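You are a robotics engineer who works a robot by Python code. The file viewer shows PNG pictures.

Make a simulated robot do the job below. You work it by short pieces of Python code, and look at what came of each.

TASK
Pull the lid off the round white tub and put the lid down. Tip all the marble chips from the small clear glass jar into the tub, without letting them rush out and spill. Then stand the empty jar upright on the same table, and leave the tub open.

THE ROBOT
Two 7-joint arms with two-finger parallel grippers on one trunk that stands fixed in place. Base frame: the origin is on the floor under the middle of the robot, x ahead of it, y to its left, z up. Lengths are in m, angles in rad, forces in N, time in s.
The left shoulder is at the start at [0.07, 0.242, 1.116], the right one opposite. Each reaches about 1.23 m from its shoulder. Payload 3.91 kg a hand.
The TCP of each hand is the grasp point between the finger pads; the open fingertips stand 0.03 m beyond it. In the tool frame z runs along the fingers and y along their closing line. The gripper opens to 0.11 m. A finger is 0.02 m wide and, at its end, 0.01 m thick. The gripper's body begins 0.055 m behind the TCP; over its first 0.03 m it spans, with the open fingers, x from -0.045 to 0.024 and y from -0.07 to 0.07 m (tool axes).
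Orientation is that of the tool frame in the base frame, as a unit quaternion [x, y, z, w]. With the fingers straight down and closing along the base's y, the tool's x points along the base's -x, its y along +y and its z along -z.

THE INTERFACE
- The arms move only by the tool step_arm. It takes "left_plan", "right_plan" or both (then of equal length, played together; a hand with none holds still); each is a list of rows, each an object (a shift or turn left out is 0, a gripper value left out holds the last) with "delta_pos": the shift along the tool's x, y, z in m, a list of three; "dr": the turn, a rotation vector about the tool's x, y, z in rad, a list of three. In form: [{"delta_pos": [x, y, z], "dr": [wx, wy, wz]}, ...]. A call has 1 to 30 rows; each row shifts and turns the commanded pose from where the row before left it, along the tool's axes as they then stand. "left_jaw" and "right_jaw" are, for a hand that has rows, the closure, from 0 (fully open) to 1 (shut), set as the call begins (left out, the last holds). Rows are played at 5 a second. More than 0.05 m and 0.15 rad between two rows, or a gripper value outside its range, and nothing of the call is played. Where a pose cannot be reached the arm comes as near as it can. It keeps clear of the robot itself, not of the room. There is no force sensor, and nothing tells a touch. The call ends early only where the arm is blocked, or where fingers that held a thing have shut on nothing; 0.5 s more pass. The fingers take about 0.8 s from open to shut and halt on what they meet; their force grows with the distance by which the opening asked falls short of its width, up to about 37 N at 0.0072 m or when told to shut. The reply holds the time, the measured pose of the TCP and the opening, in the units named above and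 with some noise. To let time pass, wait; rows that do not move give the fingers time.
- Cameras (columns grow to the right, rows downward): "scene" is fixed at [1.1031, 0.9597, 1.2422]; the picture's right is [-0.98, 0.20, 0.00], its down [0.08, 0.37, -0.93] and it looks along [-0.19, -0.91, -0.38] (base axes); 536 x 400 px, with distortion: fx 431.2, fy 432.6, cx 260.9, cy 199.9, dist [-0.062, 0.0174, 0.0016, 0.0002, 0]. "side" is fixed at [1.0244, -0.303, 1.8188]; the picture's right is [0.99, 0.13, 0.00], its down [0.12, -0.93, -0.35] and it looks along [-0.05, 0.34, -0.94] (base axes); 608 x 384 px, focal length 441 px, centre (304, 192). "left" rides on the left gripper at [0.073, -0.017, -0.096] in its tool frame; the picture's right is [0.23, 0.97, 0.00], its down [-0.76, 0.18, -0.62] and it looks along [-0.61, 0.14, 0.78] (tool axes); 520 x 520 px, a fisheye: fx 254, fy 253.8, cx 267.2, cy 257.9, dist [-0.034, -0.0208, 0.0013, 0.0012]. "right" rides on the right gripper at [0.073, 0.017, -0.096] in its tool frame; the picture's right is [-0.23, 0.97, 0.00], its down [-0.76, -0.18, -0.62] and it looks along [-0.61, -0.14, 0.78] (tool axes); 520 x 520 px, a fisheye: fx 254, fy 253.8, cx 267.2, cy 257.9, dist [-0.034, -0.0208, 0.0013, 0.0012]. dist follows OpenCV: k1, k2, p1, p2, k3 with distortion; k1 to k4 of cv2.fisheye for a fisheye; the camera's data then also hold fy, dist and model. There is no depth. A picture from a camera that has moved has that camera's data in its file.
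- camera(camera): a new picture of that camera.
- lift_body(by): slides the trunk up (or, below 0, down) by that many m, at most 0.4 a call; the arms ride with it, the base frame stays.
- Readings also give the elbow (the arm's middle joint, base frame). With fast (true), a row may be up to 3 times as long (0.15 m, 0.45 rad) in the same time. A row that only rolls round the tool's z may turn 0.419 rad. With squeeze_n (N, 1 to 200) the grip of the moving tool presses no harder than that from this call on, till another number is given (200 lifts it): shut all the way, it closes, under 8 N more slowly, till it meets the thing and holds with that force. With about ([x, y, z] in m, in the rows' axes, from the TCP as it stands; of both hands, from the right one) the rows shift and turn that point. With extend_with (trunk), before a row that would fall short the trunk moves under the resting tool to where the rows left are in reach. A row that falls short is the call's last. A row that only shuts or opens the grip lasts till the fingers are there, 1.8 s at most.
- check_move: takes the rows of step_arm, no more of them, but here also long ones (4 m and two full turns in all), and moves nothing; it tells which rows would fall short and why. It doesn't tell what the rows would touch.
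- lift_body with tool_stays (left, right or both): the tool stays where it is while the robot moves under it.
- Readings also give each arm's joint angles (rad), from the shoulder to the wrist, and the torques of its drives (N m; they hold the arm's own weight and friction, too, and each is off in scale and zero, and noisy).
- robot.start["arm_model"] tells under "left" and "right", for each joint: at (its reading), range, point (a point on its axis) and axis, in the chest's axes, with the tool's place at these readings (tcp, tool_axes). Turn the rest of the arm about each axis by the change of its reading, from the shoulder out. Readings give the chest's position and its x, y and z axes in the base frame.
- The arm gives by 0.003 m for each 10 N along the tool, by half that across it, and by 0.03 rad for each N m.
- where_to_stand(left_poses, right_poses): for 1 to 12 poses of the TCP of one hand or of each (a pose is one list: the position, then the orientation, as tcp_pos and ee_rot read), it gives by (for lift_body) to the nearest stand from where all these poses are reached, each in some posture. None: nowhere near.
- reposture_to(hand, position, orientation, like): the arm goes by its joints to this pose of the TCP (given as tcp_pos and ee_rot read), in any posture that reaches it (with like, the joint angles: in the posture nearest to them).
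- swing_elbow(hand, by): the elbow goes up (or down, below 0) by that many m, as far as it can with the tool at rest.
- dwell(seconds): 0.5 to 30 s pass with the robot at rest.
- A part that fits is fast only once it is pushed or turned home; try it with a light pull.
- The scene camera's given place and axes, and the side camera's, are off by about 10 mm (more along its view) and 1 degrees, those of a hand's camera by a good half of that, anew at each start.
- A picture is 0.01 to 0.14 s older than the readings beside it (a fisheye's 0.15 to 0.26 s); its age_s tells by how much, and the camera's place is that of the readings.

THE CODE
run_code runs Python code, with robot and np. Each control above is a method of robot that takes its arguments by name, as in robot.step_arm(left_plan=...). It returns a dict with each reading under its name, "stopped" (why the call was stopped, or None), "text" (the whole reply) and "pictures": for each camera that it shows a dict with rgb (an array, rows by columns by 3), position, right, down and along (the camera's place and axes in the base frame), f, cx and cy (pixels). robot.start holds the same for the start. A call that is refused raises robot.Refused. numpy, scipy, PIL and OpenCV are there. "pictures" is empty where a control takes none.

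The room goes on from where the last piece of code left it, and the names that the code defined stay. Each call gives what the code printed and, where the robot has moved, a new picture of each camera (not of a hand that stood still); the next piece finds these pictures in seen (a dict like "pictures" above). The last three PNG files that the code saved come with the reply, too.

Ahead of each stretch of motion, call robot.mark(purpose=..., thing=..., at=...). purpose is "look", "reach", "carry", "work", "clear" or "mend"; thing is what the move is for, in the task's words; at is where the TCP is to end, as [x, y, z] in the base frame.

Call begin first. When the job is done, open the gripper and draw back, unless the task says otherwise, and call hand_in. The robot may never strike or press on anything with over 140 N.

Request:
begin()

```text
The code runs in /workdir/runs/start0.
time_s: 0.0
left_tcp_pos: [0.6839, 0.2833, 1.0675]
left_ee_rot: [-0.001, 1.0, -0.001, -0.001]
left_finger_gap: 0.1099
left_joint angles: [1.319, 0.92, -0.948, 2.009, 1.6, -2.012, 1.047]
left_joint torques: [56.24, 8.75, 19.87, -0.65, 0.08, 0.01, -0.29]
left_elbow: [0.4161, 0.6547, 1.0488]
right_tcp_pos: [0.6542, -0.2097, 1.177]
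right_ee_rot: [0.0, 1.0, 0.0, -0.001]
right_finger_gap: 0.1101
right_joint angles: [1.618, 0.833, -1.1, 1.995, -1.325, 2.011, -1.916]
right_joint torques: [37.16, -1.03, 15.21, -3.88, -0.45, 0.18, 0.25]
right_elbow: [0.4564, -0.6211, 1.1494]
trunk travel left (down, up): [-0.561, 0.379]
chest position: [0.0107, -0.0, 1.1153]
chest axes: [[1.0, 0.0, -0.0093], [0.0, 1.0, -0.0004], [0.0093, 0.0004, 1.0]]
at 0 s; pictures: scene, right, left, side
```

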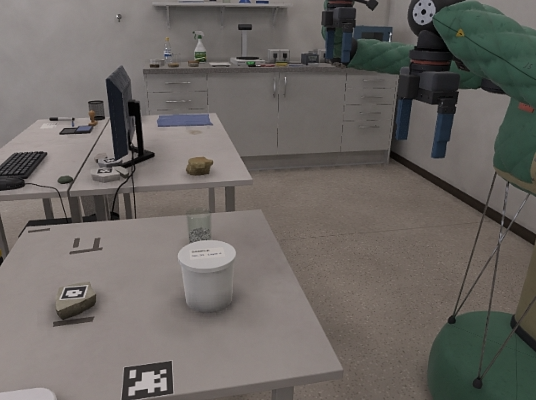

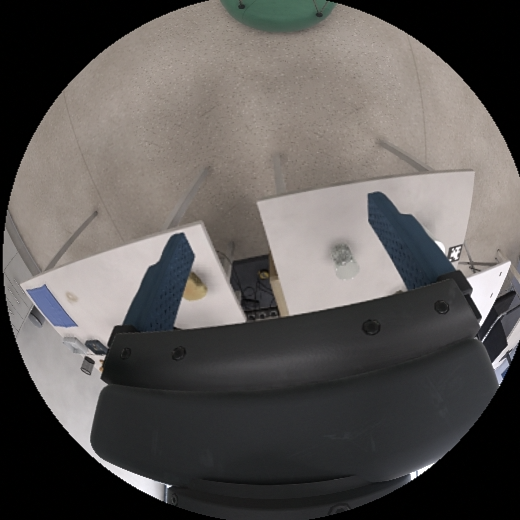

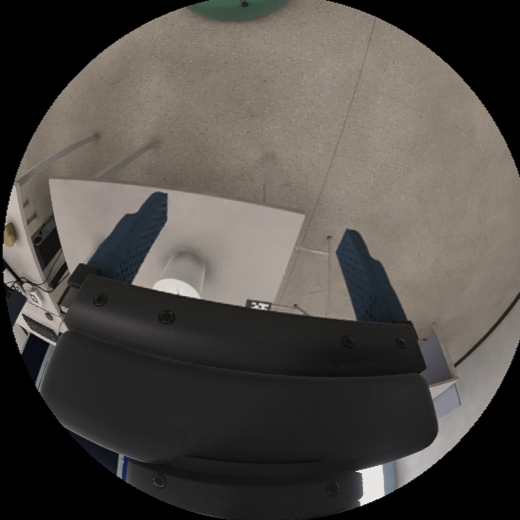

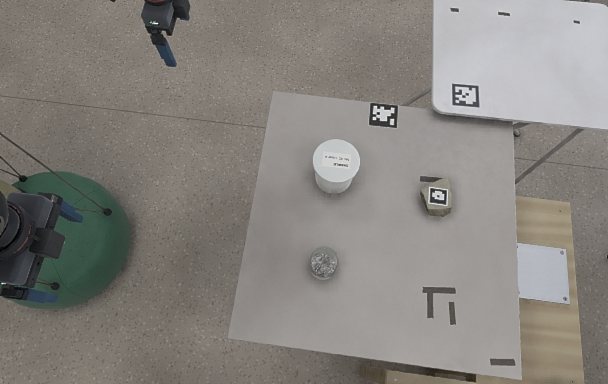

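```python
import cv2, json
from PIL import Image
S=robot.start
print(S.keys())
for k,p in S['pictures'].items():
    print(k,{a:(b if a!='rgb' else b.shape) for a,b in p.items()})
print(S['arm_model'])
def crop(p,box,s,name):
    im=Image.fromarray(p['rgb']).crop(box)
    im=im.resize((im.width*s,im.height*s),Image.BICUBIC); im.save(name)
P=S['pictures']
crop(P['scene'],(160,195,260,325),8,'a.png')
crop(P['side'],(285,125,385,295),6,'b.png')
crop(P['right'],(300,210,480,320),6,'c.png')
```

```text
dict_keys(['stopped', 'text', 'time_s', 'left_tcp_pos', 'left_ee_rot', 'left_finger_gap', 'left_joint angles', 'left_joint torques', 'left_elbow', 'right_tcp_pos', 'right_ee_rot', 'right_finger_gap', 'right_joint angles', 'right_joint torques', 'right_elbow', 'trunk travel left (down, up)', 'chest position', 'chest axes', 'pictures', 'arm_model'])
scene {'position': array([1.1031, 0.9597, 1.2422]), 'right': array([-0.9796,  0.2009,  0.    ]), 'down': array([ 0.0763,  0.3723, -0.925 ]), 'along': array([-0.1858, -0.9061, -0.38  ]), 'f': 431.2, 'cx': 260.9, 'cy': 199.9, 'fy': 432.6, 'dist': array([-0.062 ,  0.0174,  0.0016,  0.0002,  0.    ]), 'model': 'radial', 'age_s': 0.022, 'rgb': (400, 536, 3)}
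right {'position': array([ 0.5809, -0.1941,  1.2728]), 'right': array([2.274e-01, 9.738e-01, 1.000e-04]), 'down': array([ 0.7626, -0.1782,  0.6218]), 'along': array([ 0.6055, -0.1413, -0.7831]), 'f': 254.0, 'cx': 267.2, 'cy': 257.9, 'fy': 253.8, 'dist': array([-0.034 , -0.0208,  0.0013,  0.0012]), 'model': 'fisheye', 'age_s': 0.227, 'rgb': (520, 520, 3)}
left {'position': array([0.6109, 0.2662, 1.1623]), 'right': array([-2.271e-01,  9.739e-01,  4.000e-04]), 'down': array([0.7628, 0.1776, 0.6218]), 'along': array([ 0.6054,  0.1415, -0.7832]), 'f': 254.0, 'cx': 267.2, 'cy': 257.9, 'fy': 253.8, 'dist': array([-0.034 , -0.0208,  0.0013,  0.0012]), 'model': 'fisheye', 'age_s': 0.2, 'rgb': (520, 520, 3)}
side {'position': array([ 1.0244, -0.303 ,  1.8188]), 'right': array([0.9913, 0.1316, 0.    ]), 'down': array([ 0.1234, -0.9297, -0.3469]), 'along': array([-0.0456,  0.3439, -0.9379]), 'f': 440.6, 'cx': 304.0, 'cy': 192.0, 'age_s': 0.021, 'rgb': (384, 608, 3)}
{'left': {'at': [1.31912, 0.91944, -0.94754, 2.0087, 1.60134, -2.01202, 1.04702], 'range': [[-1.15192, 2.96706], [-0.40143, 2.56563], [-2.56563, 2.56563], [0.03491, 2.51327], [-2.86234, 2.86234], [-2.00713, 2.00713], [-3.00197, 3.00197]], 'point': [[0.0597, 0.1554, 0.0014], [0.0597, 0.242, 0.0014], [0.1551, 0.3711, -0.0221], [0.4064, 0.6539, -0.0618], [0.5094, 0.5477, 0.0091], [0.6604, 0.2819, 0.1565], [0.6614, 0.2819, 0.1015]], 'axis': [[0.0, -1.0, -0.0004], [0.24, -0.0004, 0.9708], [-0.5885, -0.7953, 0.1452], [0.2557, -0.3535, -0.8998], [-0.445, 0.7832, -0.4341], [-0.8656, -0.5004, -0.0155], [-0.0174, -0.0008, 0.9998]], 'slides': [False, False, False, False, False, False, False], 'tcp': [0.6637, 0.282, -0.0335], 'tool_axes': [[-0.9998, -0.0003, -0.0174], [-0.0003, 1.0, 0.0008], [0.0174, 0.0008, -0.9998]]}, 'right': {'at':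 [1.61757, 0.83182, -1.09921, 1.99491, -1.32436, 2.01149, -1.91655], 'range': [[-1.15192, 2.96706], [-0.40143, 2.56563], [-2.56563, 2.56563], [0.03491, 2.51327], [-2.86234, 2.86234], [-2.00713, 2.00713], [-3.00197, 3.00197]], 'point': [[0.0597, -0.1563, 0.0012], [0.0597, -0.243, 0.0012], [0.1688, -0.3629, 0.0073], [0.4468, -0.6205, 0.0396], [0.527, -0.5004, 0.1174], [0.6286, -0.2116, 0.264], [0.6296, -0.2116, 0.209]], 'axis': [[0.0, -1.0, -0.0004], [0.056, 0.0004, -0.9984], [0.6724, -0.7392, 0.0374], [-0.3852, -0.3063, 0.8705], [0.2994, 0.8508, 0.4319], [-0.9405, 0.3394, -0.0165], [0.0176, 0.0, -0.9998]], 'slides': [False, False, False, False, False, False, False], 'tcp': [0.632, -0.2116, 0.074], 'tool_axes': [[-0.9998, 0.0005, -0.0176], [0.0005, 1.0, 0.0001], [0.0176, 0.0, -0.9998]]}}
at 0 s; pictures: a.png, b.png, c.png
```

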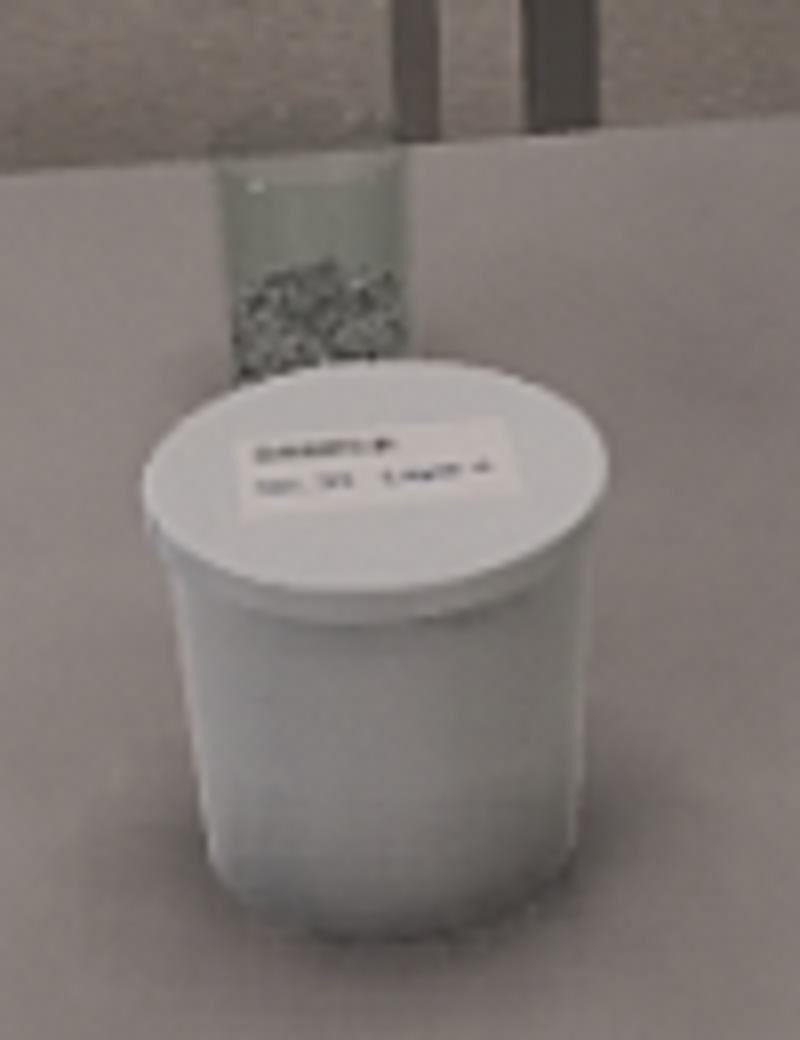

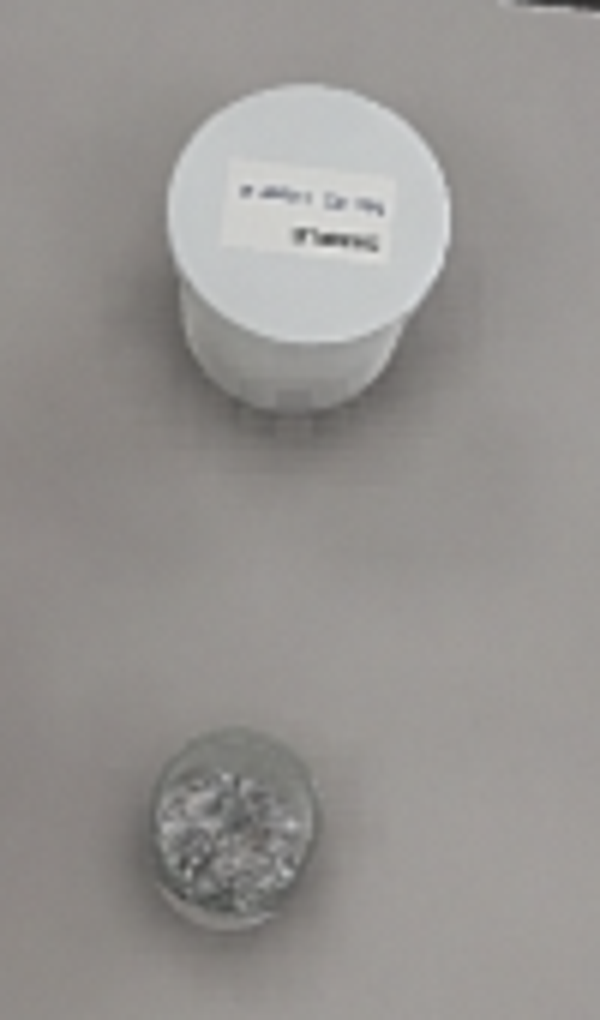

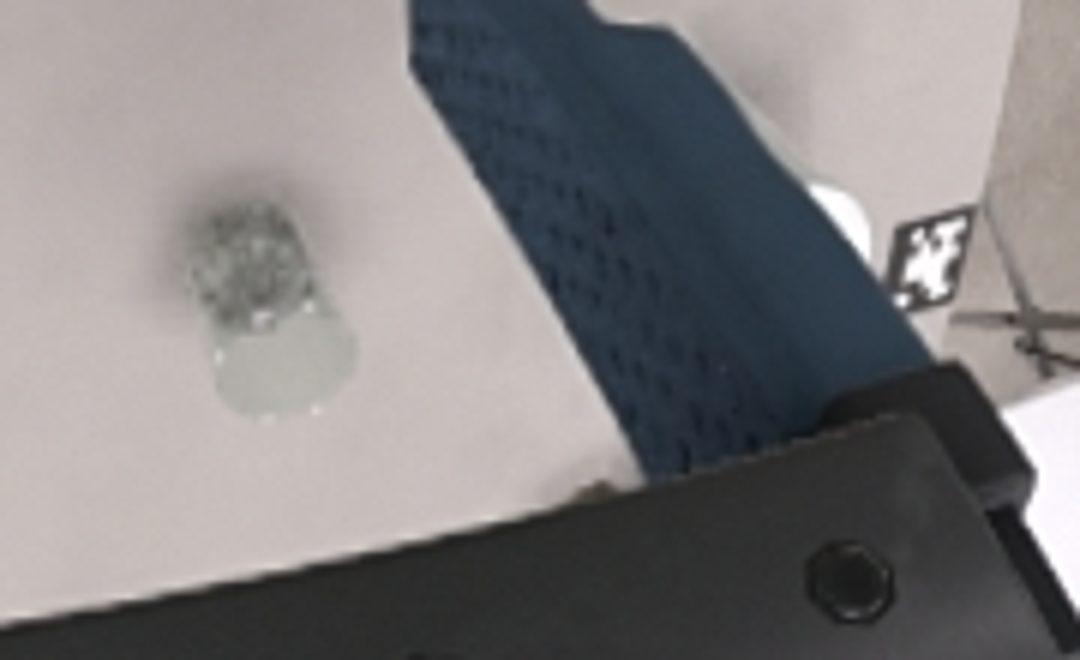

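```python
from scipy.spatial.transform import Rotation as R
from scipy.optimize import least_squares
def avg(cam,n=6):
    ps=[robot.camera(camera=cam)['pictures'][cam] for i in range(n)]
    p=dict(ps[-1]); p['rgb']=np.mean([q['rgb'].astype(float) for q in ps],0).round().astype(np.uint8)
    for k in ('position','right','down','along'): p[k]=np.mean([q[k] for q in ps],0)
    return p
def Rc(p):
    M=np.array([p['right'],p['down'],p['along']]).T
    u,s,vt=np.linalg.svd(M); return u@vt
def KK(p): return np.array([[p['f'],0,p['cx']],[0,p.get('fy',p['f']),p['cy']],[0,0,1.]])
def proj(p,X):
    X=np.atleast_2d(np.array(X,float)); c=(X-p['position'])@Rc(p)
    K=KK(p)
    if p.get('model')=='fisheye':
        r=np.hypot(c[:,0],c[:,1]); th=np.arctan2(r,c[:,2]); k=p['dist']
        td=th*(1+k[0]*th**2+k[1]*th**4+k[2]*th**6+k[3]*th**8)
        x=c[:,0]/np.maximum(r,1e-9)*td;y=c[:,1]/np.maximum(r,1e-9)*td
    else:
        x=c[:,0]/c[:,2];y=c[:,1]/c[:,2]
        if 'dist' in p:
            k1,k2,p1,p2,k3=p['dist']; r2=x*x+y*y; d=1+k1*r2+k2*r2**2+k3*r2**3
            x,y=x*d+2*p1*x*y+p2*(r2+2*x*x), y*d+p1*(r2+2*y*y)+2*p2*x*y
    return np.c_[K[0,0]*x+K[0,2],K[1,1]*y+K[1,2]]
def ray(p,uv):
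    uv=np.array(uv,float).reshape(-1,1,2)
    if p.get('model')=='fisheye':
        K=KK(p); x=(uv[:,0,0]-K[0,2])/K[0,0]; y=(uv[:,0,1]-K[1,2])/K[1,1]; td=np.hypot(x,y); th=td.copy(); k=p['dist']
        for i in range(30): th=td/(1+k[0]*th**2+k[1]*th**4+k[2]*th**6+k[3]*th**8)
        d=np.c_[x/td*np.sin(th),y/td*np.sin(th),np.cos(th)]
    else:
        n=cv2.undistortPoints(uv,KK(p),np.array(p.get('dist',np.zeros(5)))).reshape(-1,2)
        d=np.c_[n,np.ones(len(n))]
    d=d@Rc(p).T; return d/np.linalg.norm(d,axis=1)[:,None]
def onz(p,uv,z):
    d=ray(p,uv); return p['position']+d*((z-p['position'][2])/d[:,2])[:,None]
def tri(obs):
    A=np.zeros((3,3));b=np.zeros(3)
    for p,uv in obs:
        d=ray(p,uv)[0]; M=np.eye(3)-np.outer(d,d); A+=M;b+=M@p['position']
    X=np.linalg.solve(A,b)
    return X,[np.round(proj(p,X)[0]-uv,1) for p,uv in obs]
A0={c:avg(c) for c in ('scene','side','left','right')}
from PIL import ImageDraw
def crop(p,box,s,name,pts=None,grid=10,gain=None):
    im=Image.fromarray(p['rgb']).crop(box)
    if gain:
        a=np.array(im).astype(float); lo,hi=gain; im=Image.fromarray(np.clip((a-lo)/(hi-lo)*255,0,255).astype(np.uint8))
    im=im.resize((im.width*s,im.height*s),Image.BICUBIC); d=ImageDraw.Draw(im)
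    if grid:
        for x in range(-(-box[0]//grid)*grid,box[2],grid):
            X=(x-box[0]+.5)*s; d.line([X,0,X,6],fill=(255,255,0)); d.text((X+2,6),str(x),fill=(255,255,0))
        for y in range(-(-box[1]//grid)*grid,box[3],grid):
            Y=(y-box[1]+.5)*s; d.line([0,Y,6,Y],fill=(255,255,0)); d.text((8,Y-5),str(y),fill=(255,255,0))
    if pts is not None:
        for u,v in pts:
            X=(u-box[0]+.5)*s;Y=(v-box[1]+.5)*s; d.ellipse([X-1.2,Y-1.2,X+1.2,Y+1.2],fill=(255,0,0))
    im.save(name)
def px(box,s,x,y): return [box[0]+x/s-.5,box[1]+y/s-.5]
crop(A0['scene'],(0,190,360,400),4,'a.png',grid=20)
crop(A0['side'],(220,70,540,384),4,'b.png',grid=20)
im=Image.new('RGB',(1200,1240))
crop(A0['left'],(30,165,330,320),4,'c.png',grid=20); im.paste(Image.open('c.png'),(0,0))
crop(A0['right'],(220,165,520,320),4,'c.png',grid=20); im.paste(Image.open('c.png'),(0,620)); im.save('c.png')
```

```text
at 0 s; pictures: a.png, b.png, c.png
```

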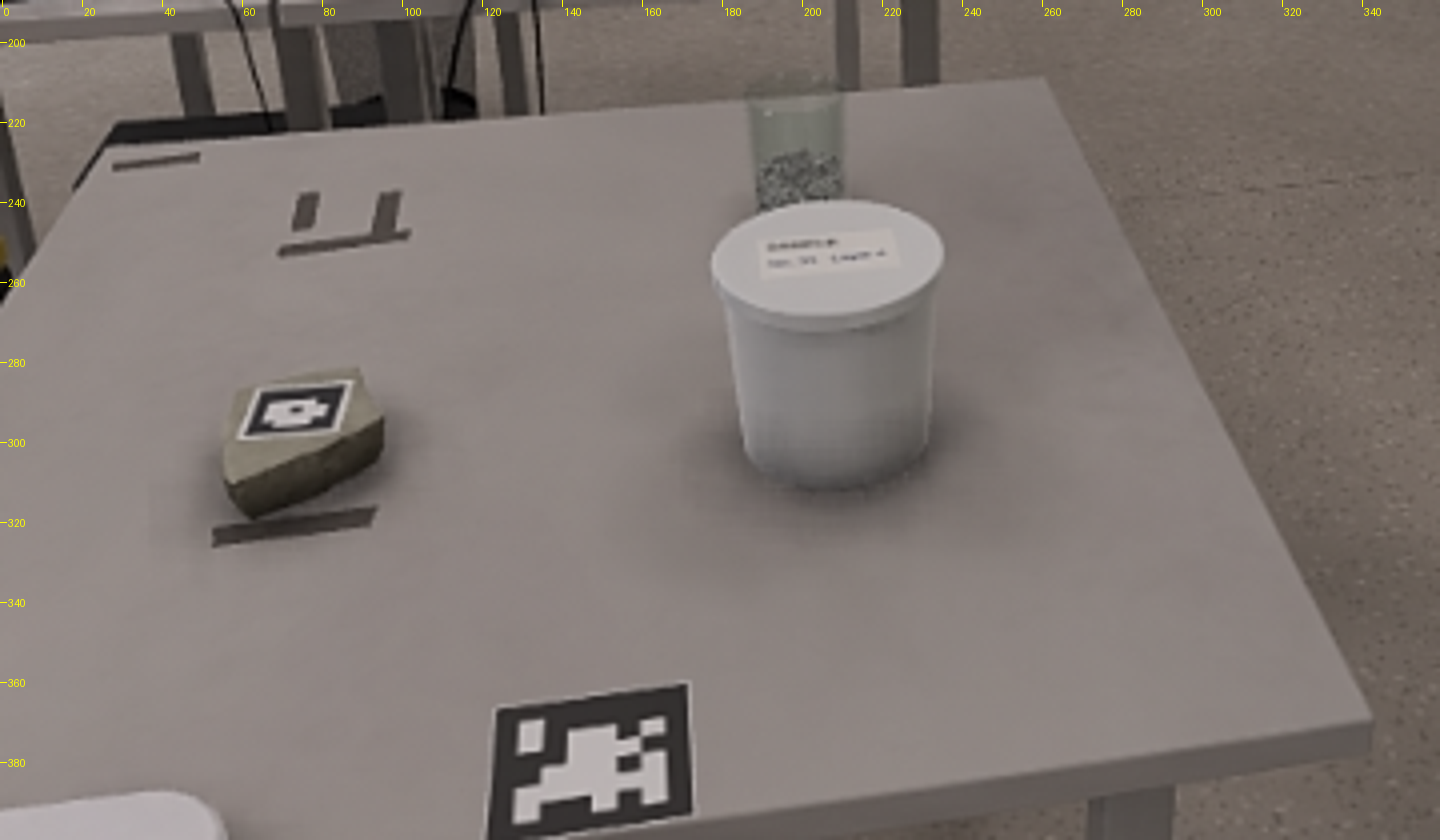

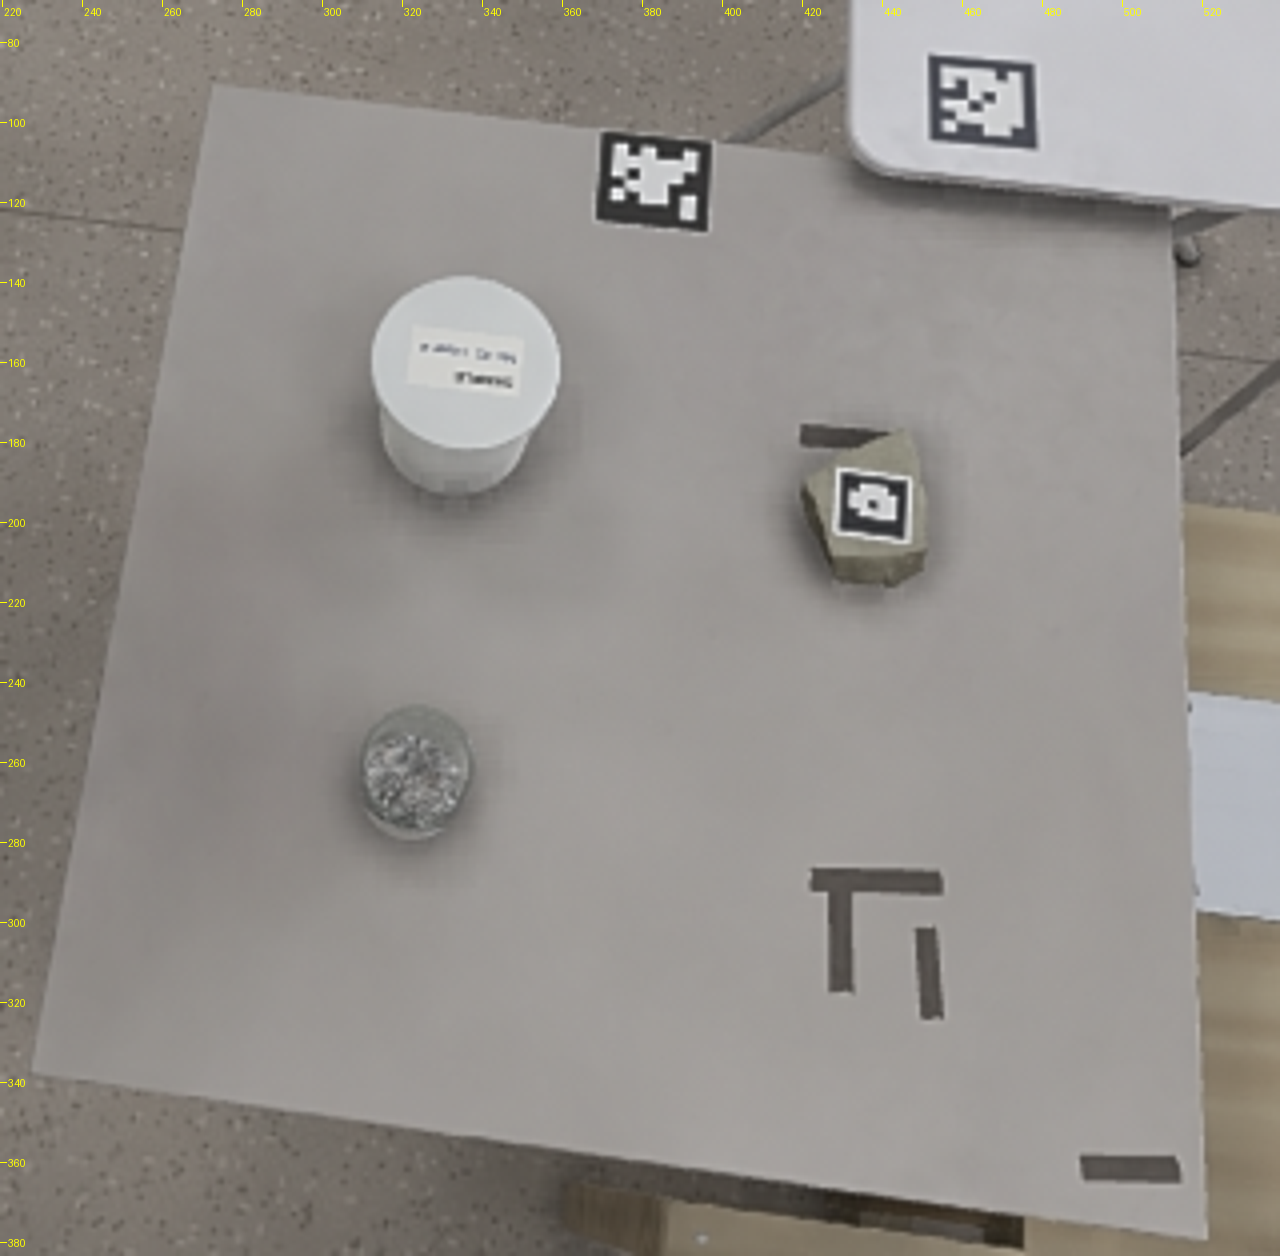

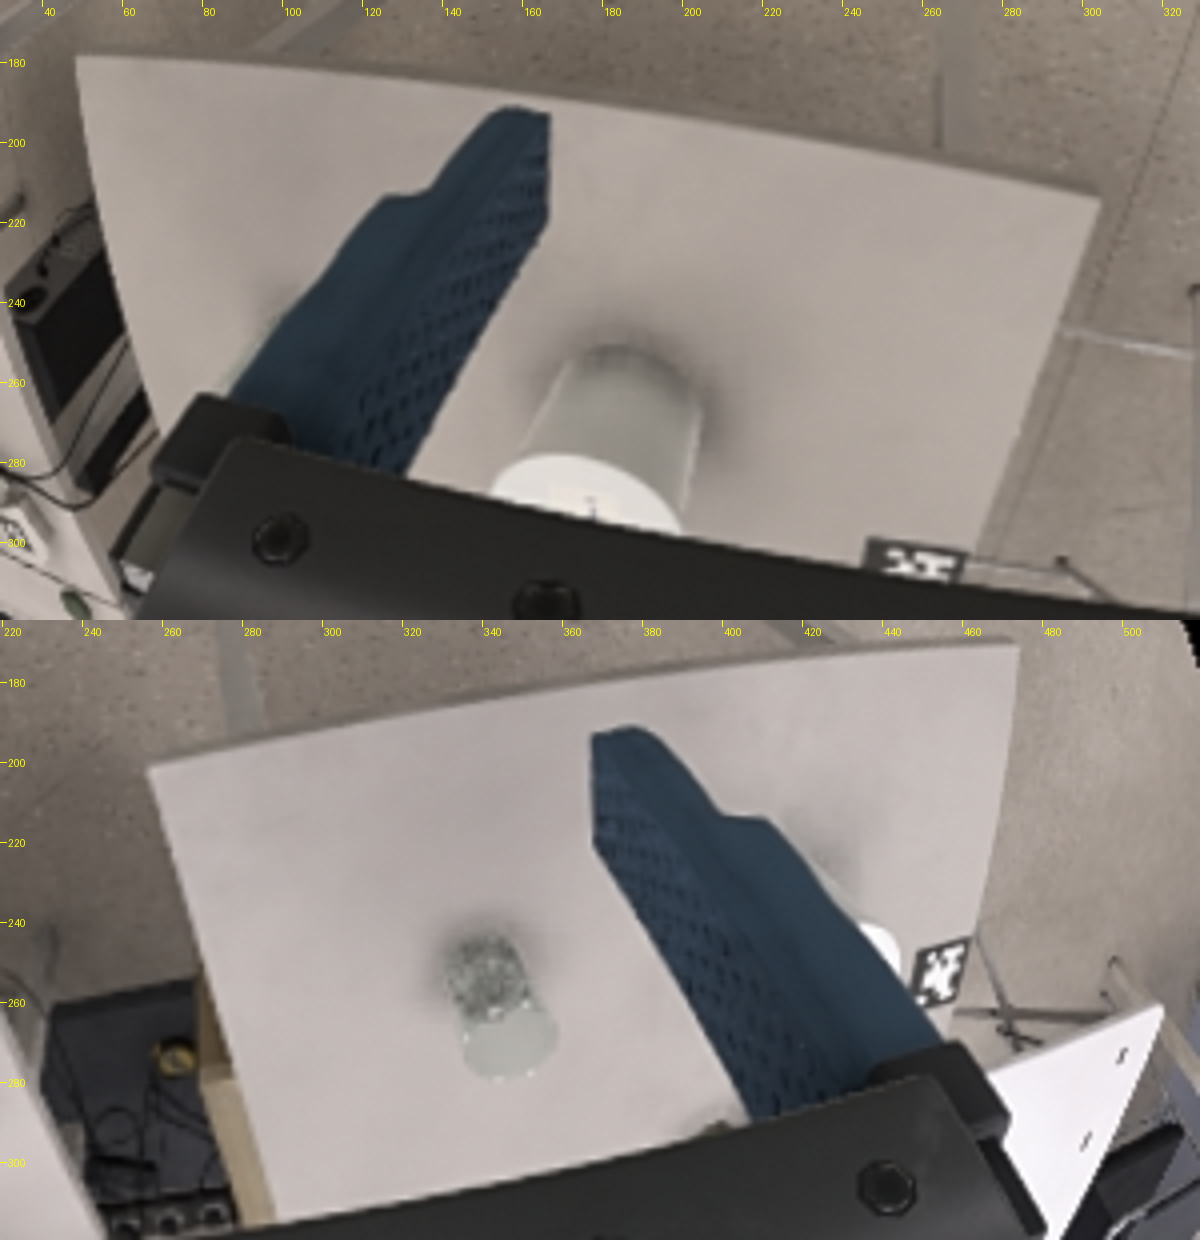

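```python
crop(A0['scene'],(310,0,480,170),6,'a.png',grid=10)
im=Image.new('RGB',(1400,900))
crop(A0['side'],(120,0,220,90),7,'b.png',grid=10); im.paste(Image.open('b.png'),(0,0))
crop(A0['side'],(0,185,100,315),7,'b.png',grid=10); im.paste(Image.open('b.png'),(700,0)); im.save('b.png')
for h in ('left','right'):
    t=np.array(S[h+'_tcp_pos']);r=R.from_quat(S[h+'_ee_rot'])
    for s in (-1,1):
        X=t+r.apply([0,s*.06,.03]); print(h,s,X,proj(A0['scene'],X),proj(A0['side'],X),proj(A0[h],X))
```

```text
left -1 [0.68396018 0.22324018 1.03762   ] [[397.48077951 138.99021311]] [[176.79825124  68.57808157]] [[166.06491153 207.05916449]]
left 1 [0.68371994 0.3432397  1.03738024] [[432.36802929 156.83664563]] [[189.29602928  23.23747653]] [[359.42124641 244.59130308]]
right -1 [ 0.65414    -0.2697      1.14700006] [[327.72336451  59.60796182]] [[ 61.30885375 296.65804385]] [[177.46731508 243.89549172]]
right 1 [ 0.65414    -0.1497      1.14700006] [[343.30877623  63.12569613]] [[ 85.56562044 220.22977642]] [[369.86759428 206.02002603]]
at 0 s; pictures: a.png, b.png
```

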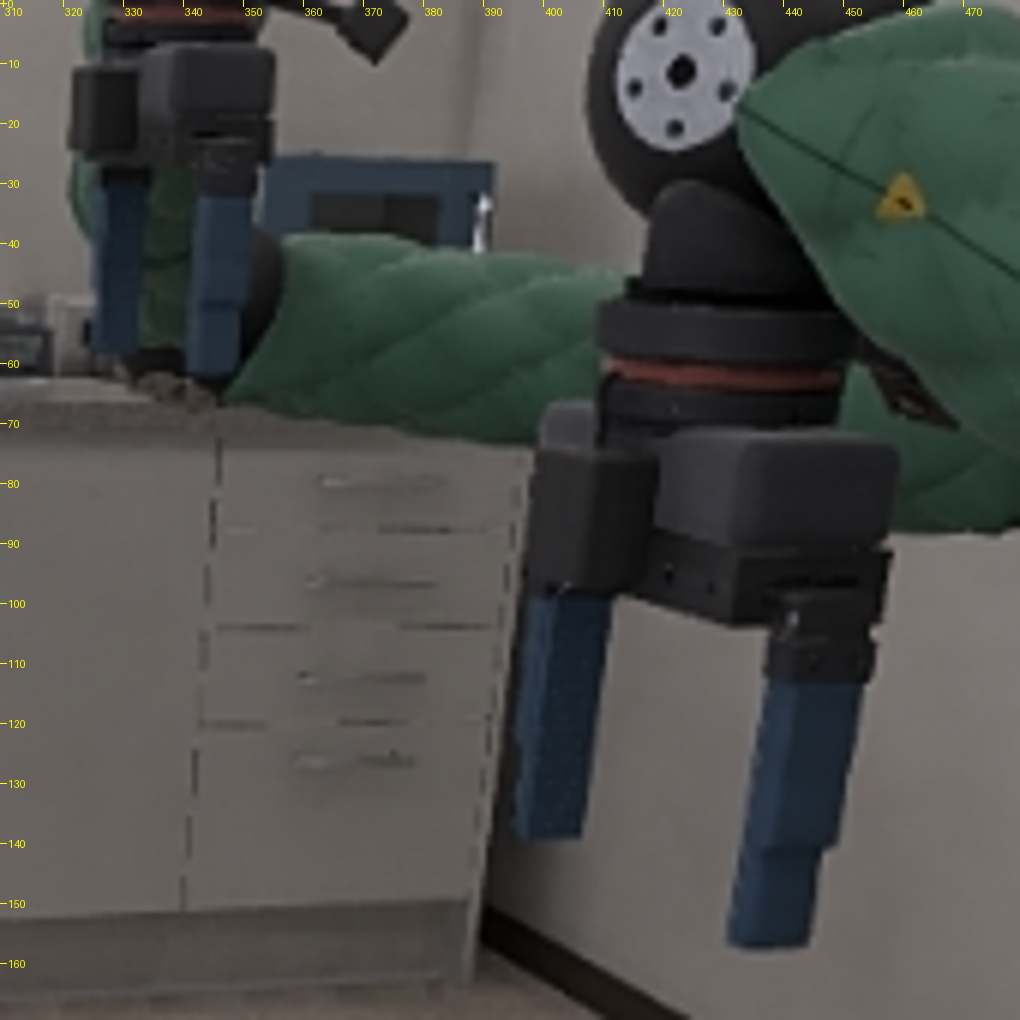

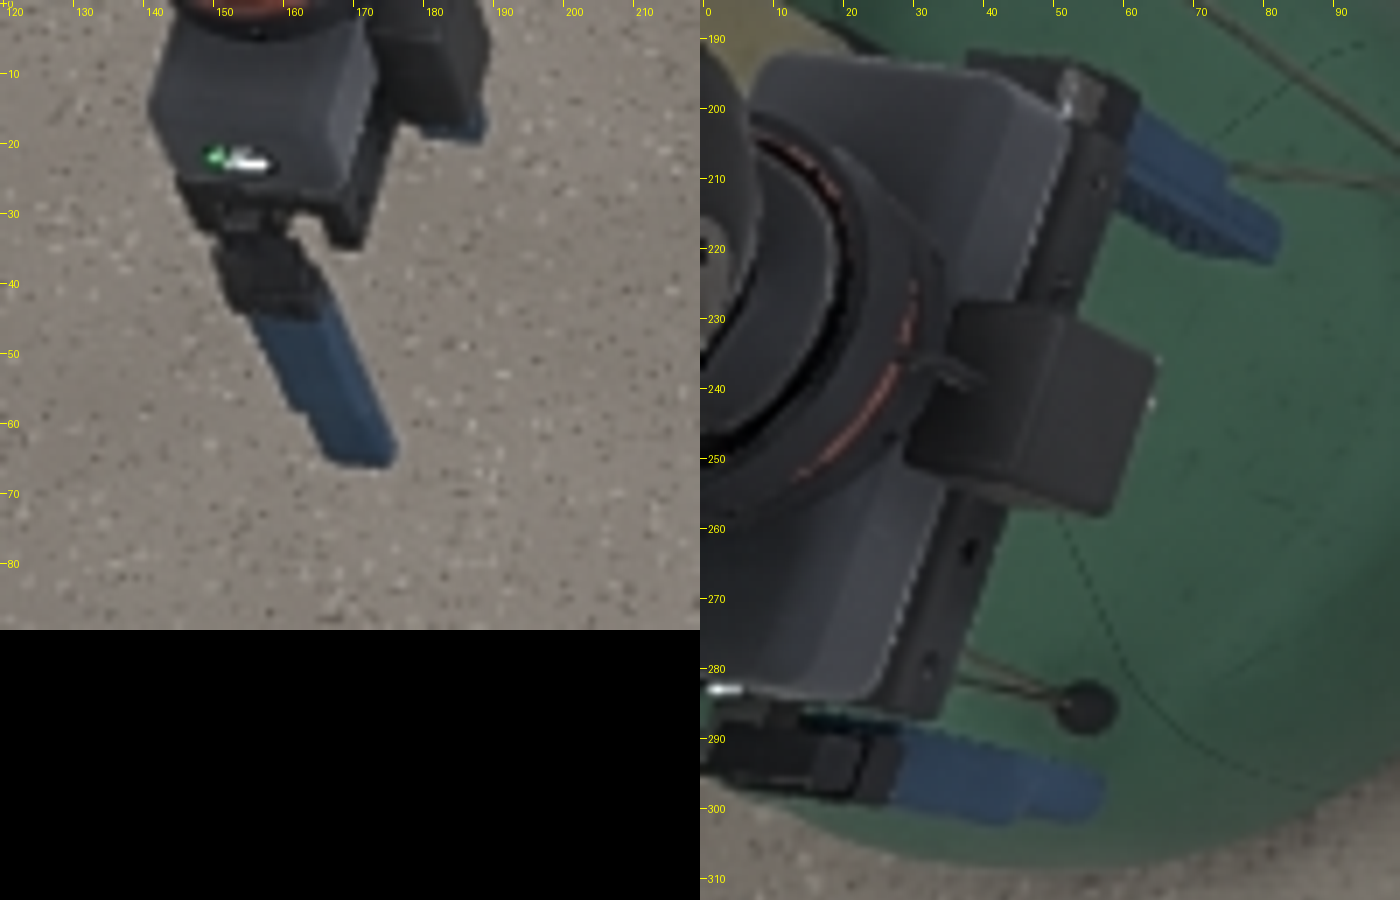

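```python
sc=lambda x,y:px((0,190),4,x,y); sd=lambda x,y:px((220,70),4,x,y); lf=lambda x,y:px((30,165),4,x,y); rt=lambda x,y:px((220,165),4,x,y-620)
pts={
'C1':(1,dict(scene=sc(1373,718),side=sd(212,85),left=lf(1101,203),right=rt(1019,647))),
'C2':(1,dict(scene=sc(1044,77),side=sd(32,1072),left=lf(76,58),right=rt(147,769))),
'C3':(1,dict(scene=sc(107,144),side=sd(1208,1239))),
'M1':(1,dict(scene=sc(693,814),side=sd(602,132),left=lf(968,553),right=rt(970,937))),
'M2':(1,dict(scene=sc(687,684),side=sd(596,219),left=lf(868,537),right=rt(925,948))),
'M3':(1,dict(scene=sc(497,710),side=sd(708,232),right=rt(911,1008))),
'M4':(1,dict(side=sd(712,142),right=rt(955,998))),
'RK':(0,dict(scene=sc(296,410),side=sd(873,504))),
'T1':(1,dict(scene=sc(377,506),side=sd(800,445))),
'T2':(1,dict(scene=sc(409,234),side=sd(811,880))),
'T3':(1,dict(scene=sc(279,251),side=sd(942,883))),
'T4':(1,dict(scene=sc(200,158),side=sd(1082,1167))),
'L1':(0,dict(scene=sc(901,266),side=sd(414,325))),
'L2':(0,dict(scene=sc(764,279),side=sd(525,337))),
'L3':(0,dict(scene=sc(757,238),side=sd(520,396))),
'L4':(0,dict(scene=sc(892,227),side=sd(407,383))),
}
def tp(h,v,st=S): return np.array(st[h+'_tcp_pos'])+R.from_quat(st[h+'_ee_rot']).apply(v)
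s2=lambda x,y:px((310,0),6,x,y); d2=lambda x,y:px((120,0),7,x,y); d3=lambda x,y:px((0,185),7,x-700,y)
known=[('scene',tp('left',[-.01,.065,.03]),s2(748,948)),('scene',tp('left',[.01,.065,.03]),s2(808,946)),
('scene',tp('left',[-.01,-.055,.03]),s2(527,840)),('scene',tp('left',[.01,-.055,.03]),s2(581,838)),
('scene',tp('right',[0,.06,.03]),s2(212,375)),('scene',tp('right',[0,-.06,.03]),s2(115,353)),
('side',tp('left',[.01,-.065,.03]),d2(330,463)),('side',tp('left',[-.01,-.065,.03]),d2(390,468)),('side',tp('left',[-.01,.055,.03]),d2(483,143)),
('side',tp('right',[-.01,.055,.03]),d3(1274,264)),('side',tp('right',[-.01,.065,.03]),d3(1283,226)),
('side',tp('right',[-.01,-.055,.03]),d3(1106,772)),('side',tp('right',[-.01,-.065,.03]),d3(1099,815)),
('left',tp('left',[.01,-.055,.03]),lf(551,114)),('left',tp('left',[-.01,-.055,.03]),lf(549,220)),
('right',tp('right',[.01,.055,.03]),rt(591,735)),('right',tp('right',[-.01,.055,.03]),rt(593,843)),
('left',tp('left',[.01,.055,.03]),[346,229]),('left',tp('left',[-.01,.055,.03]),[335.5,253]),
('right',tp('right',[.01,-.055,.03]),[184,233]),('right',tp('right',[-.01,-.055,.03]),[194,257]),
]
cams=['scene','side','left','right']
def adj(p,v):
    q=dict(p); M=Rc(p); q['position']=p['position']+M@v[:3]; M=M@R.from_rotvec(v[3:]).as_matrix()
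    q['right'],q['down'],q['along']=M.T; return q
names=list(pts)
X0=[tri([(A0[c],uv) for c,uv in pts[n][1].items()])[0] for n in names]
def res(x,show=False):
    C={c:adj(A0[c],x[6*i:6*i+6]) for i,c in enumerate(cams)}; zt=x[24]; X=x[25:].reshape(-1,3); r=[]
    for i,c in enumerate(cams):
        k=1 if i<2 else .55
        r+=list(x[6*i:6*i+3]/(np.array([.007,.007,.012])*k))+list(x[6*i+3:6*i+6]/(.012*k))
    for n,Xn in zip(names,X):
        if pts[n][0]: r.append((Xn[2]-zt)/.0005)
        for c,uv in pts[n][1].items():
            e=proj(C[c],Xn)[0]-uv; r+=list(e/.4)
            if show: print(n,c,e.round(1),Xn.round(4))
    for c,Xk,uv in known:
        e=proj(C[c],Xk)[0]-uv; r+=list(e/(.7 if c in cams[:2] else 2))
        if show: print('k',c,e.round(1))
    return np.array(r)
sol=least_squares(res,np.r_[np.zeros(24),.74,np.ravel(X0)])
res(sol.x,True); print(sol.x[:24].reshape(4,6).round(4),sol.x[24])
cov=np.linalg.inv(sol.jac.T@sol.jac); print(np.sqrt(np.diag(cov))[24:31])
CAL={c:sol.x[6*i:6*i+6] for i,c in enumerate(cams)}
C0={c:adj(A0[c],CAL[c]) for c in cams}; ZT=sol.x[24]
```

```text
C1 scene [-0.3 -0.3] [0.8434 0.4113 0.688 ]
C1 side [ 0.3 -0.3] [0.8434 0.4113 0.688 ]
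C1 left [-0.1  0.1] [0.8434 0.4113 0.688 ]
C1 right [ 0.5 -0.9] [0.8434 0.4113 0.688 ]
C2 scene [-0.1  0.3] [ 0.8447 -0.286   0.6884]
C2 side [0.1 0.4] [ 0.8447 -0.286   0.6884]
C2 left [-0.6 -0.3] [ 0.8447 -0.286   0.6884]
C2 right [ 0.6 -0.1] [ 0.8447 -0.286   0.6884]
C3 scene [-0.2  0.4] [ 1.5406 -0.2854  0.6885]
C3 side [-0.2  0.2] [ 1.5406 -0.2854  0.6885]
M1 scene [-0.4 -0.5] [1.1309 0.4089 0.688 ]
M1 side [0.2 0.1] [1.1309 0.4089 0.688 ]
M1 left [ 0.3 -0.1] [1.1309 0.4089 0.688 ]
M1 right [ 0.9 -0.9] [1.1309 0.4089 0.688 ]
M2 scene [0.  0.2] [1.1313 0.3371 0.6886]
M2 side [-0.2 -0.1] [1.1313 0.3371 0.6886]
M2 left [0.3 0.2] [1.1313 0.3371 0.6886]
M2 right [-1.2 -0.1] [1.1313 0.3371 0.6886]
M3 scene [0.5 0.5] [1.2109 0.3392 0.6884]
M3 side [-0.2 -0.6] [1.2109 0.3392 0.6884]
M3 right [-1.4  1.6] [1.2109 0.3392 0.6884]
M4 side [-0.1  0.3] [1.21   0.4104 0.6882]
M4 right [0.6 0.2] [1.21   0.4104 0.6882]
RK scene [0.1 0. ] [1.3263 0.1345 0.718 ]
RK side [ 0.1 -0. ] [1.3263 0.1345 0.718 ]
T1 scene [-0.1 -0.1] [1.2834 0.1826 0.6882]
T1 side [-0.1 -0. ] [1.2834 0.1826 0.6882]
T2 scene [0.2 0.1] [ 1.3037 -0.1089  0.6883]
T2 side [0.2 0. ] [ 1.3037 -0.1089  0.6883]
T3 scene [-0.  0.] [ 1.3841 -0.1     0.6883]
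T3 side [-0.  0.] [ 1.3841 -0.1     0.6883]
T4 scene [-0.1 -0.3] [ 1.4686 -0.255   0.6881]
T4 side [-0.1 -0.1] [ 1.4686 -0.255   0.6881]
L1 scene [ 0.1 -0. ] [1.0149 0.1833 0.7993]
L1 side [0.2 0. ] [1.0149 0.1833 0.7993]
L2 scene [-0.2  0. ] [1.0838 0.1844 0.7996]
L2 side [-0.2 -0. ] [1.0838 0.1844 0.7996]
L3 scene [-0.  0.] [1.085  0.1435 0.8006]
L3 side [-0. -0.] [1.085  0.1435 0.8006]
L4 scene [-0.  0.] [1.0148 0.1431 0.8   ]
L4 side [-0. -0.] [1.0148 0.1431 0.8   ]
k scene [-0.6  0.4]
k scene [0.3 0.2]
k scene [ 0.  -0.2]
k scene [ 0.7 -0.2]
k scene [ 0.3 -0.6]
k scene [ 0.5 -0.3]
k side [-0.5 -0.1]
k side [0.4 0.3]
k side [0.  0.4]
k side [-0.3  0.2]
k side [ 0.4 -0.6]
k side [ 0.6 -0.4]
k side [-0.6  0.4]
k left [1.2 0. ]
k left [0.9 1.9]
k right [-0.6 -0.3]
k right [0.  2.4]
k left [-0.8 -1. ]
k left [-1.7 -0.4]
k right [-1.4 -1.2]
k right [1.1 0.1]
[[-0.0027  0.0025  0.0219  0.0019  0.005  -0.0106]
 [ 0.0045  0.0018  0.0175 -0.0019  0.0019 -0.0022]
 [ 0.0067  0.0025 -0.0068  0.0036  0.0011 -0.0016]
 [-0.0031 -0.0005  0.0006  0.0042 -0.0025  0.0096]] 0.6882743906889736
[0.0015325  0.00115143 0.0012794  0.00150033 0.00134253 0.0012998
 0.00154896]
at 0 s; pictures: none, as the robot has not moved
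```

```python
from scipy.ndimage import map_coordinates, gaussian_filter
def circ(c,r,z,n=72,a0=0,a1=2*np.pi):
    a=np.linspace(a0,a1,n,endpoint=False); return np.c_[c[0]+r*np.cos(a),c[1]+r*np.sin(a),np.full(n,z)]
def fitc(Q):
    s=least_squares(lambda x:np.hypot(Q[:,0]-x[0],Q[:,1]-x[1])-x[2],[*Q[:,:2].mean(0),.05],loss='soft_l1',f_scale=.0005); return s.x,np.std(s.fun)
def edge(p,c,r,z,angs,w=.006,sign=-1):
    g=p['rgb'].astype(float).mean(2); out=[]
    for a in angs:
        rr=np.linspace(r-w,r+w,61); X=np.c_[c[0]+rr*np.cos(a),c[1]+rr*np.sin(a),np.full(61,z)]
        uv=proj(p,X); v=map_coordinates(g,[uv[:,1],uv[:,0]],order=3); d=np.gradient(v)*sign
        out.append(X[np.argmax(d)])
    return np.array(out)
for cam,angs in (('side',np.linspace(0,2*np.pi,60)),('scene',np.linspace(0,2*np.pi,60))):
    Q=edge(C0[cam],[1.05,.163],.057,.80,angs); print(cam,fitc(Q))
Q=edge(C0['left'],[1.05,.163],.057,.80,np.linspace(2,4.3,30)); print(fitc(Q))
tubc=[1.05,.163]
def ov(p,L): return np.vstack([proj(p,circ(*l)) for l in L])
print(onz(C0['side'],[sd(455,494),sd(414,840),sd(416,705)],ZT), onz(C0['scene'],[sc(836,488)],ZT))
print(tri([(C0['side'],sd(417,760)),(C0['scene'],sc(796,92)),(C0['right'],rt(509,1043))]))
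print(tri([(C0['side'],sd(413,791)),(C0['right'],rt(487,966))]))
L=[(tubc,.057,.8),(tubc,.057,.791),(tubc,.048,ZT),([1.025,-.083],.033,.775),([1.025,-.083],.031,ZT)]
crop(C0['scene'],(160,195,260,325),8,'a.png',ov(C0['scene'],L))
crop(C0['side'],(285,125,385,295),7,'b.png',ov(C0['side'],L))
crop(C0['right'],(310,225,380,295),12,'c.png',ov(C0['right'],L))
```

```text
side (array([1.0495447 , 0.16251722, 0.05884138]), np.float64(0.0003563303861638254))
scene (array([1.05011706, 0.16596114, 0.05879773]), np.float64(0.000619265713270465))
(array([1.04786488, 0.16409204, 0.05881822]), np.float64(0.00040774652043959627))
[[ 1.05509774  0.11582353  0.68827439]
 [ 1.05509163 -0.11739176  0.68827439]
 [ 1.04615434 -0.03144035  0.68827439]] [[1.05421642 0.20861752 0.68827439]]
(array([ 1.04946812, -0.0878617 ,  0.77918579]), [array([0. , 0.9]), array([ 0. , -0.1]), array([ 0.8, -0.2])])
(array([ 1.05073105, -0.08643948,  0.69258481]), [array([ 0.1, -0.5]), array([-0.4,  0. ])])
at 0 s; pictures: a.png, b.png, c.png
```

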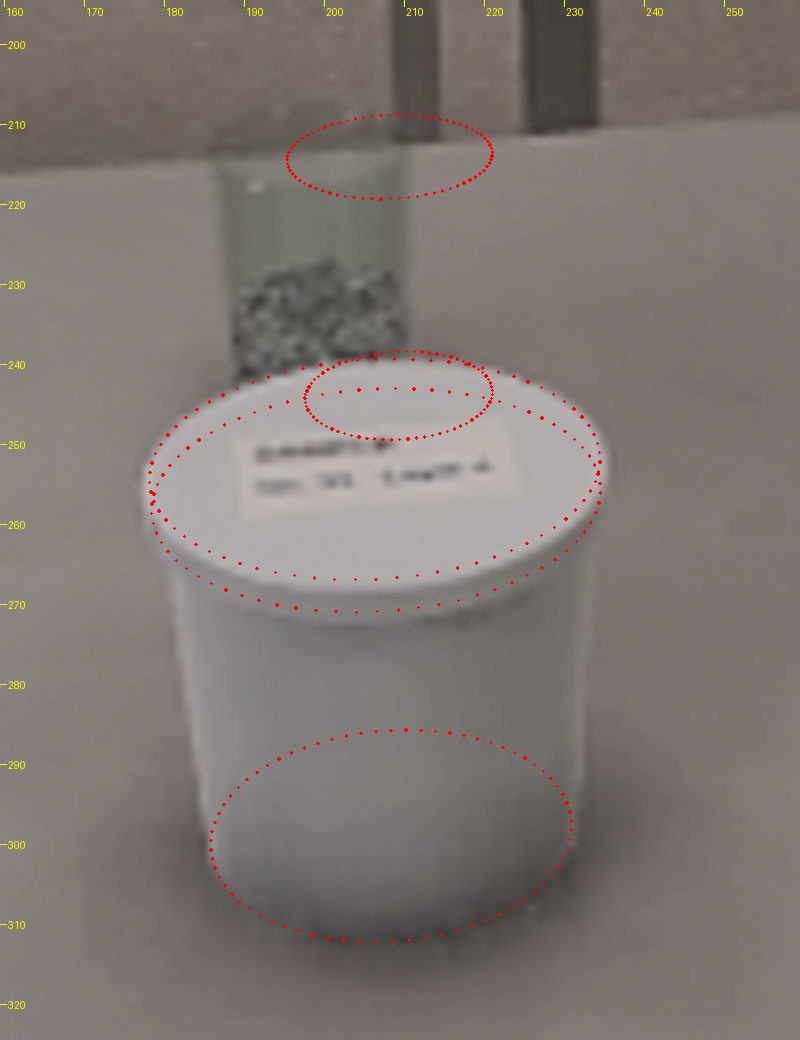

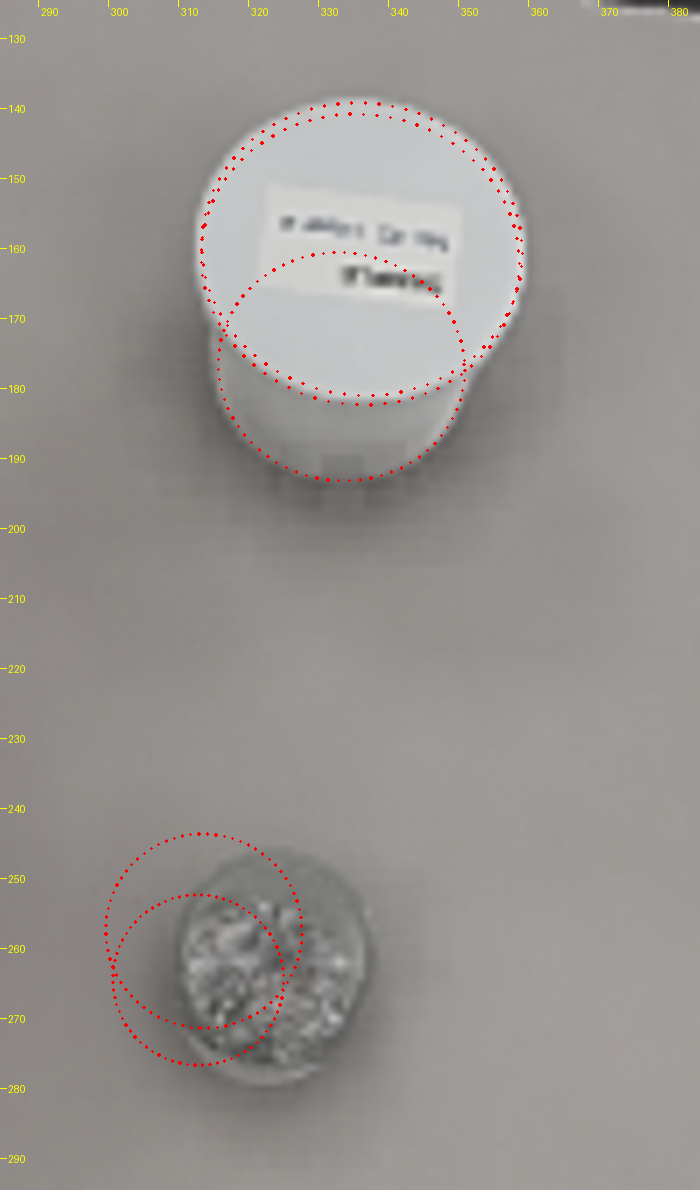

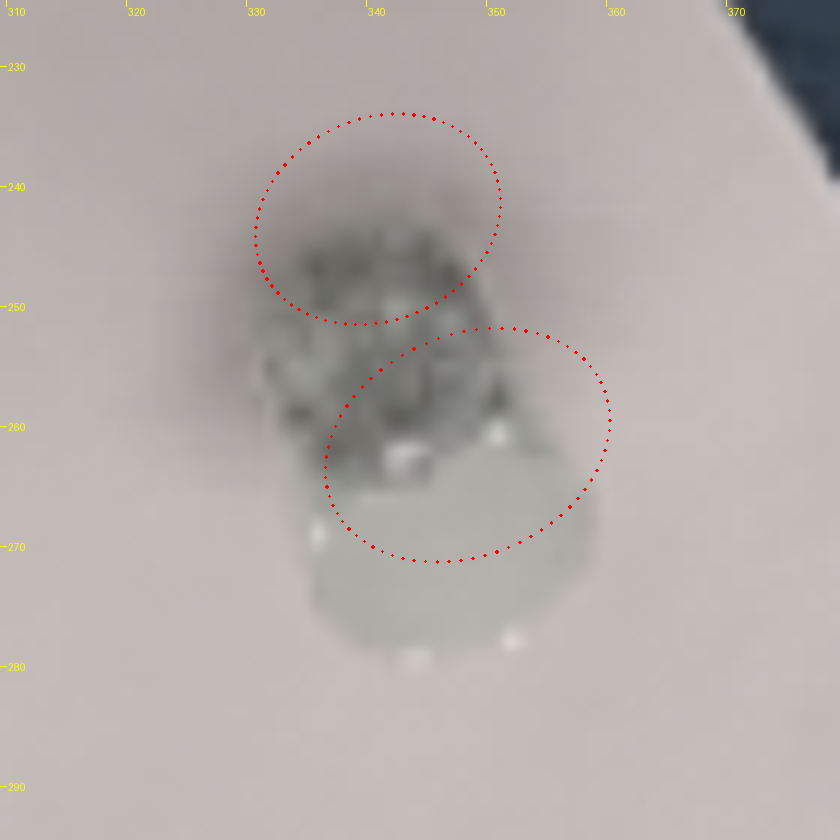

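```python
A1=avg('scene',16); C0['scene']=adj(A1,CAL['scene'])
A2=avg('side',16); C0['side']=adj(A2,CAL['side'])
tubc=np.array([1.0495,.1635]); jarc=np.array([1.050,-.087])
def sil(p,c,zs,r0,w=.008):
    g=p['rgb'].astype(float)
    v=np.r_[c-p['position'][:2]]; D=np.linalg.norm(v); v/=D; n=np.array([-v[1],v[0]])
    for z in zs:
        o=[]
        for s in (1,-1):
            rr=np.linspace(r0-w,r0+w,81); X=np.c_[c+s*np.outer(rr,n),np.full(81,z)]
            uv=proj(p,X); val=np.array([map_coordinates(g[...,k],[uv[:,1],uv[:,0]],order=3) for k in range(3)])
            d=np.linalg.norm(np.gradient(val,axis=1),axis=0); o+=[rr[np.argmax(d)],d.max()]
        print(round(z-ZT,3),np.round(o,4),round(o[0]+o[2],4))
sil(C0['scene'],tubc,ZT+np.arange(.005,.115,.007),.053)
sil(C0['scene'],jarc,ZT+np.arange(.02,.1,.008),.032)
L=[(tubc,.0585,.7992),(tubc,.0585,.7905),(tubc,.048,ZT),(jarc,.032,.778),(jarc,.031,ZT)]
crop(C0['scene'],(165,200,250,320),10,'a.png',gain=(70,190))
crop(C0['scene'],(165,200,250,320),10,'b.png',ov(C0['scene'],L),gain=(70,190))
crop(C0['side'],(300,235,350,290),16,'c.png',ov(C0['side'],L),gain=(70,190))
```

```text
0.005 [0.0494 6.3113 0.0502 2.1168] 0.0996
0.012 [0.0506 8.0722 0.051  3.3764] 0.1016
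0.019 [0.0504 7.6764 0.0512 3.932 ] 0.1016
0.026 [0.0516 4.8394 0.0514 2.9952] 0.103
0.033 [0.0516 6.8033 0.0514 3.086 ] 0.103
0.04 [0.0516 3.4452 0.049  1.8196] 0.1006
0.047 [0.0526 5.7091 0.049  1.5197] 0.1016
0.054 [0.0526 4.1053 0.0536 1.4089] 0.1062
0.061 [0.0534 4.0278 0.054  1.8063] 0.1074
0.068 [0.0536 3.7261 0.051  1.4153] 0.1046
0.075 [0.0536 3.029  0.0516 1.661 ] 0.1052
0.082 [0.0546 2.6877 0.0518 1.3962] 0.1064
0.089 [0.0564 2.9676 0.0478 6.3518] 0.1042
0.096 [0.0556 6.5734 0.0542 6.4771] 0.1098
0.103 [0.0594 8.6844 0.058  6.7509] 0.1174
0.11 [0.0592 8.7184 0.0584 8.8646] 0.1176
0.02 [0.0288 5.114  0.0292 3.2627] 0.058
0.028 [0.0286 5.2023 0.0298 2.3844] 0.0584
0.036 [0.0288 2.1302 0.0272 3.013 ] 0.056
0.044 [0.0294 2.0291 0.0248 2.8612] 0.0542
0.052 [0.03   1.9068 0.0304 1.4556] 0.0604
0.06 [0.03   1.9099 0.0306 1.6683] 0.0606
0.068 [0.0296 1.9839 0.0302 1.9994] 0.0598
0.076 [0.0304 2.0571 0.0308 1.74  ] 0.0612
0.084 [0.0314 1.7722 0.0314 2.1477] 0.0628
0.092 [0.033  1.9263 0.0262 2.2483] 0.0592
at 0 s; pictures: a.png, b.png, c.png
```

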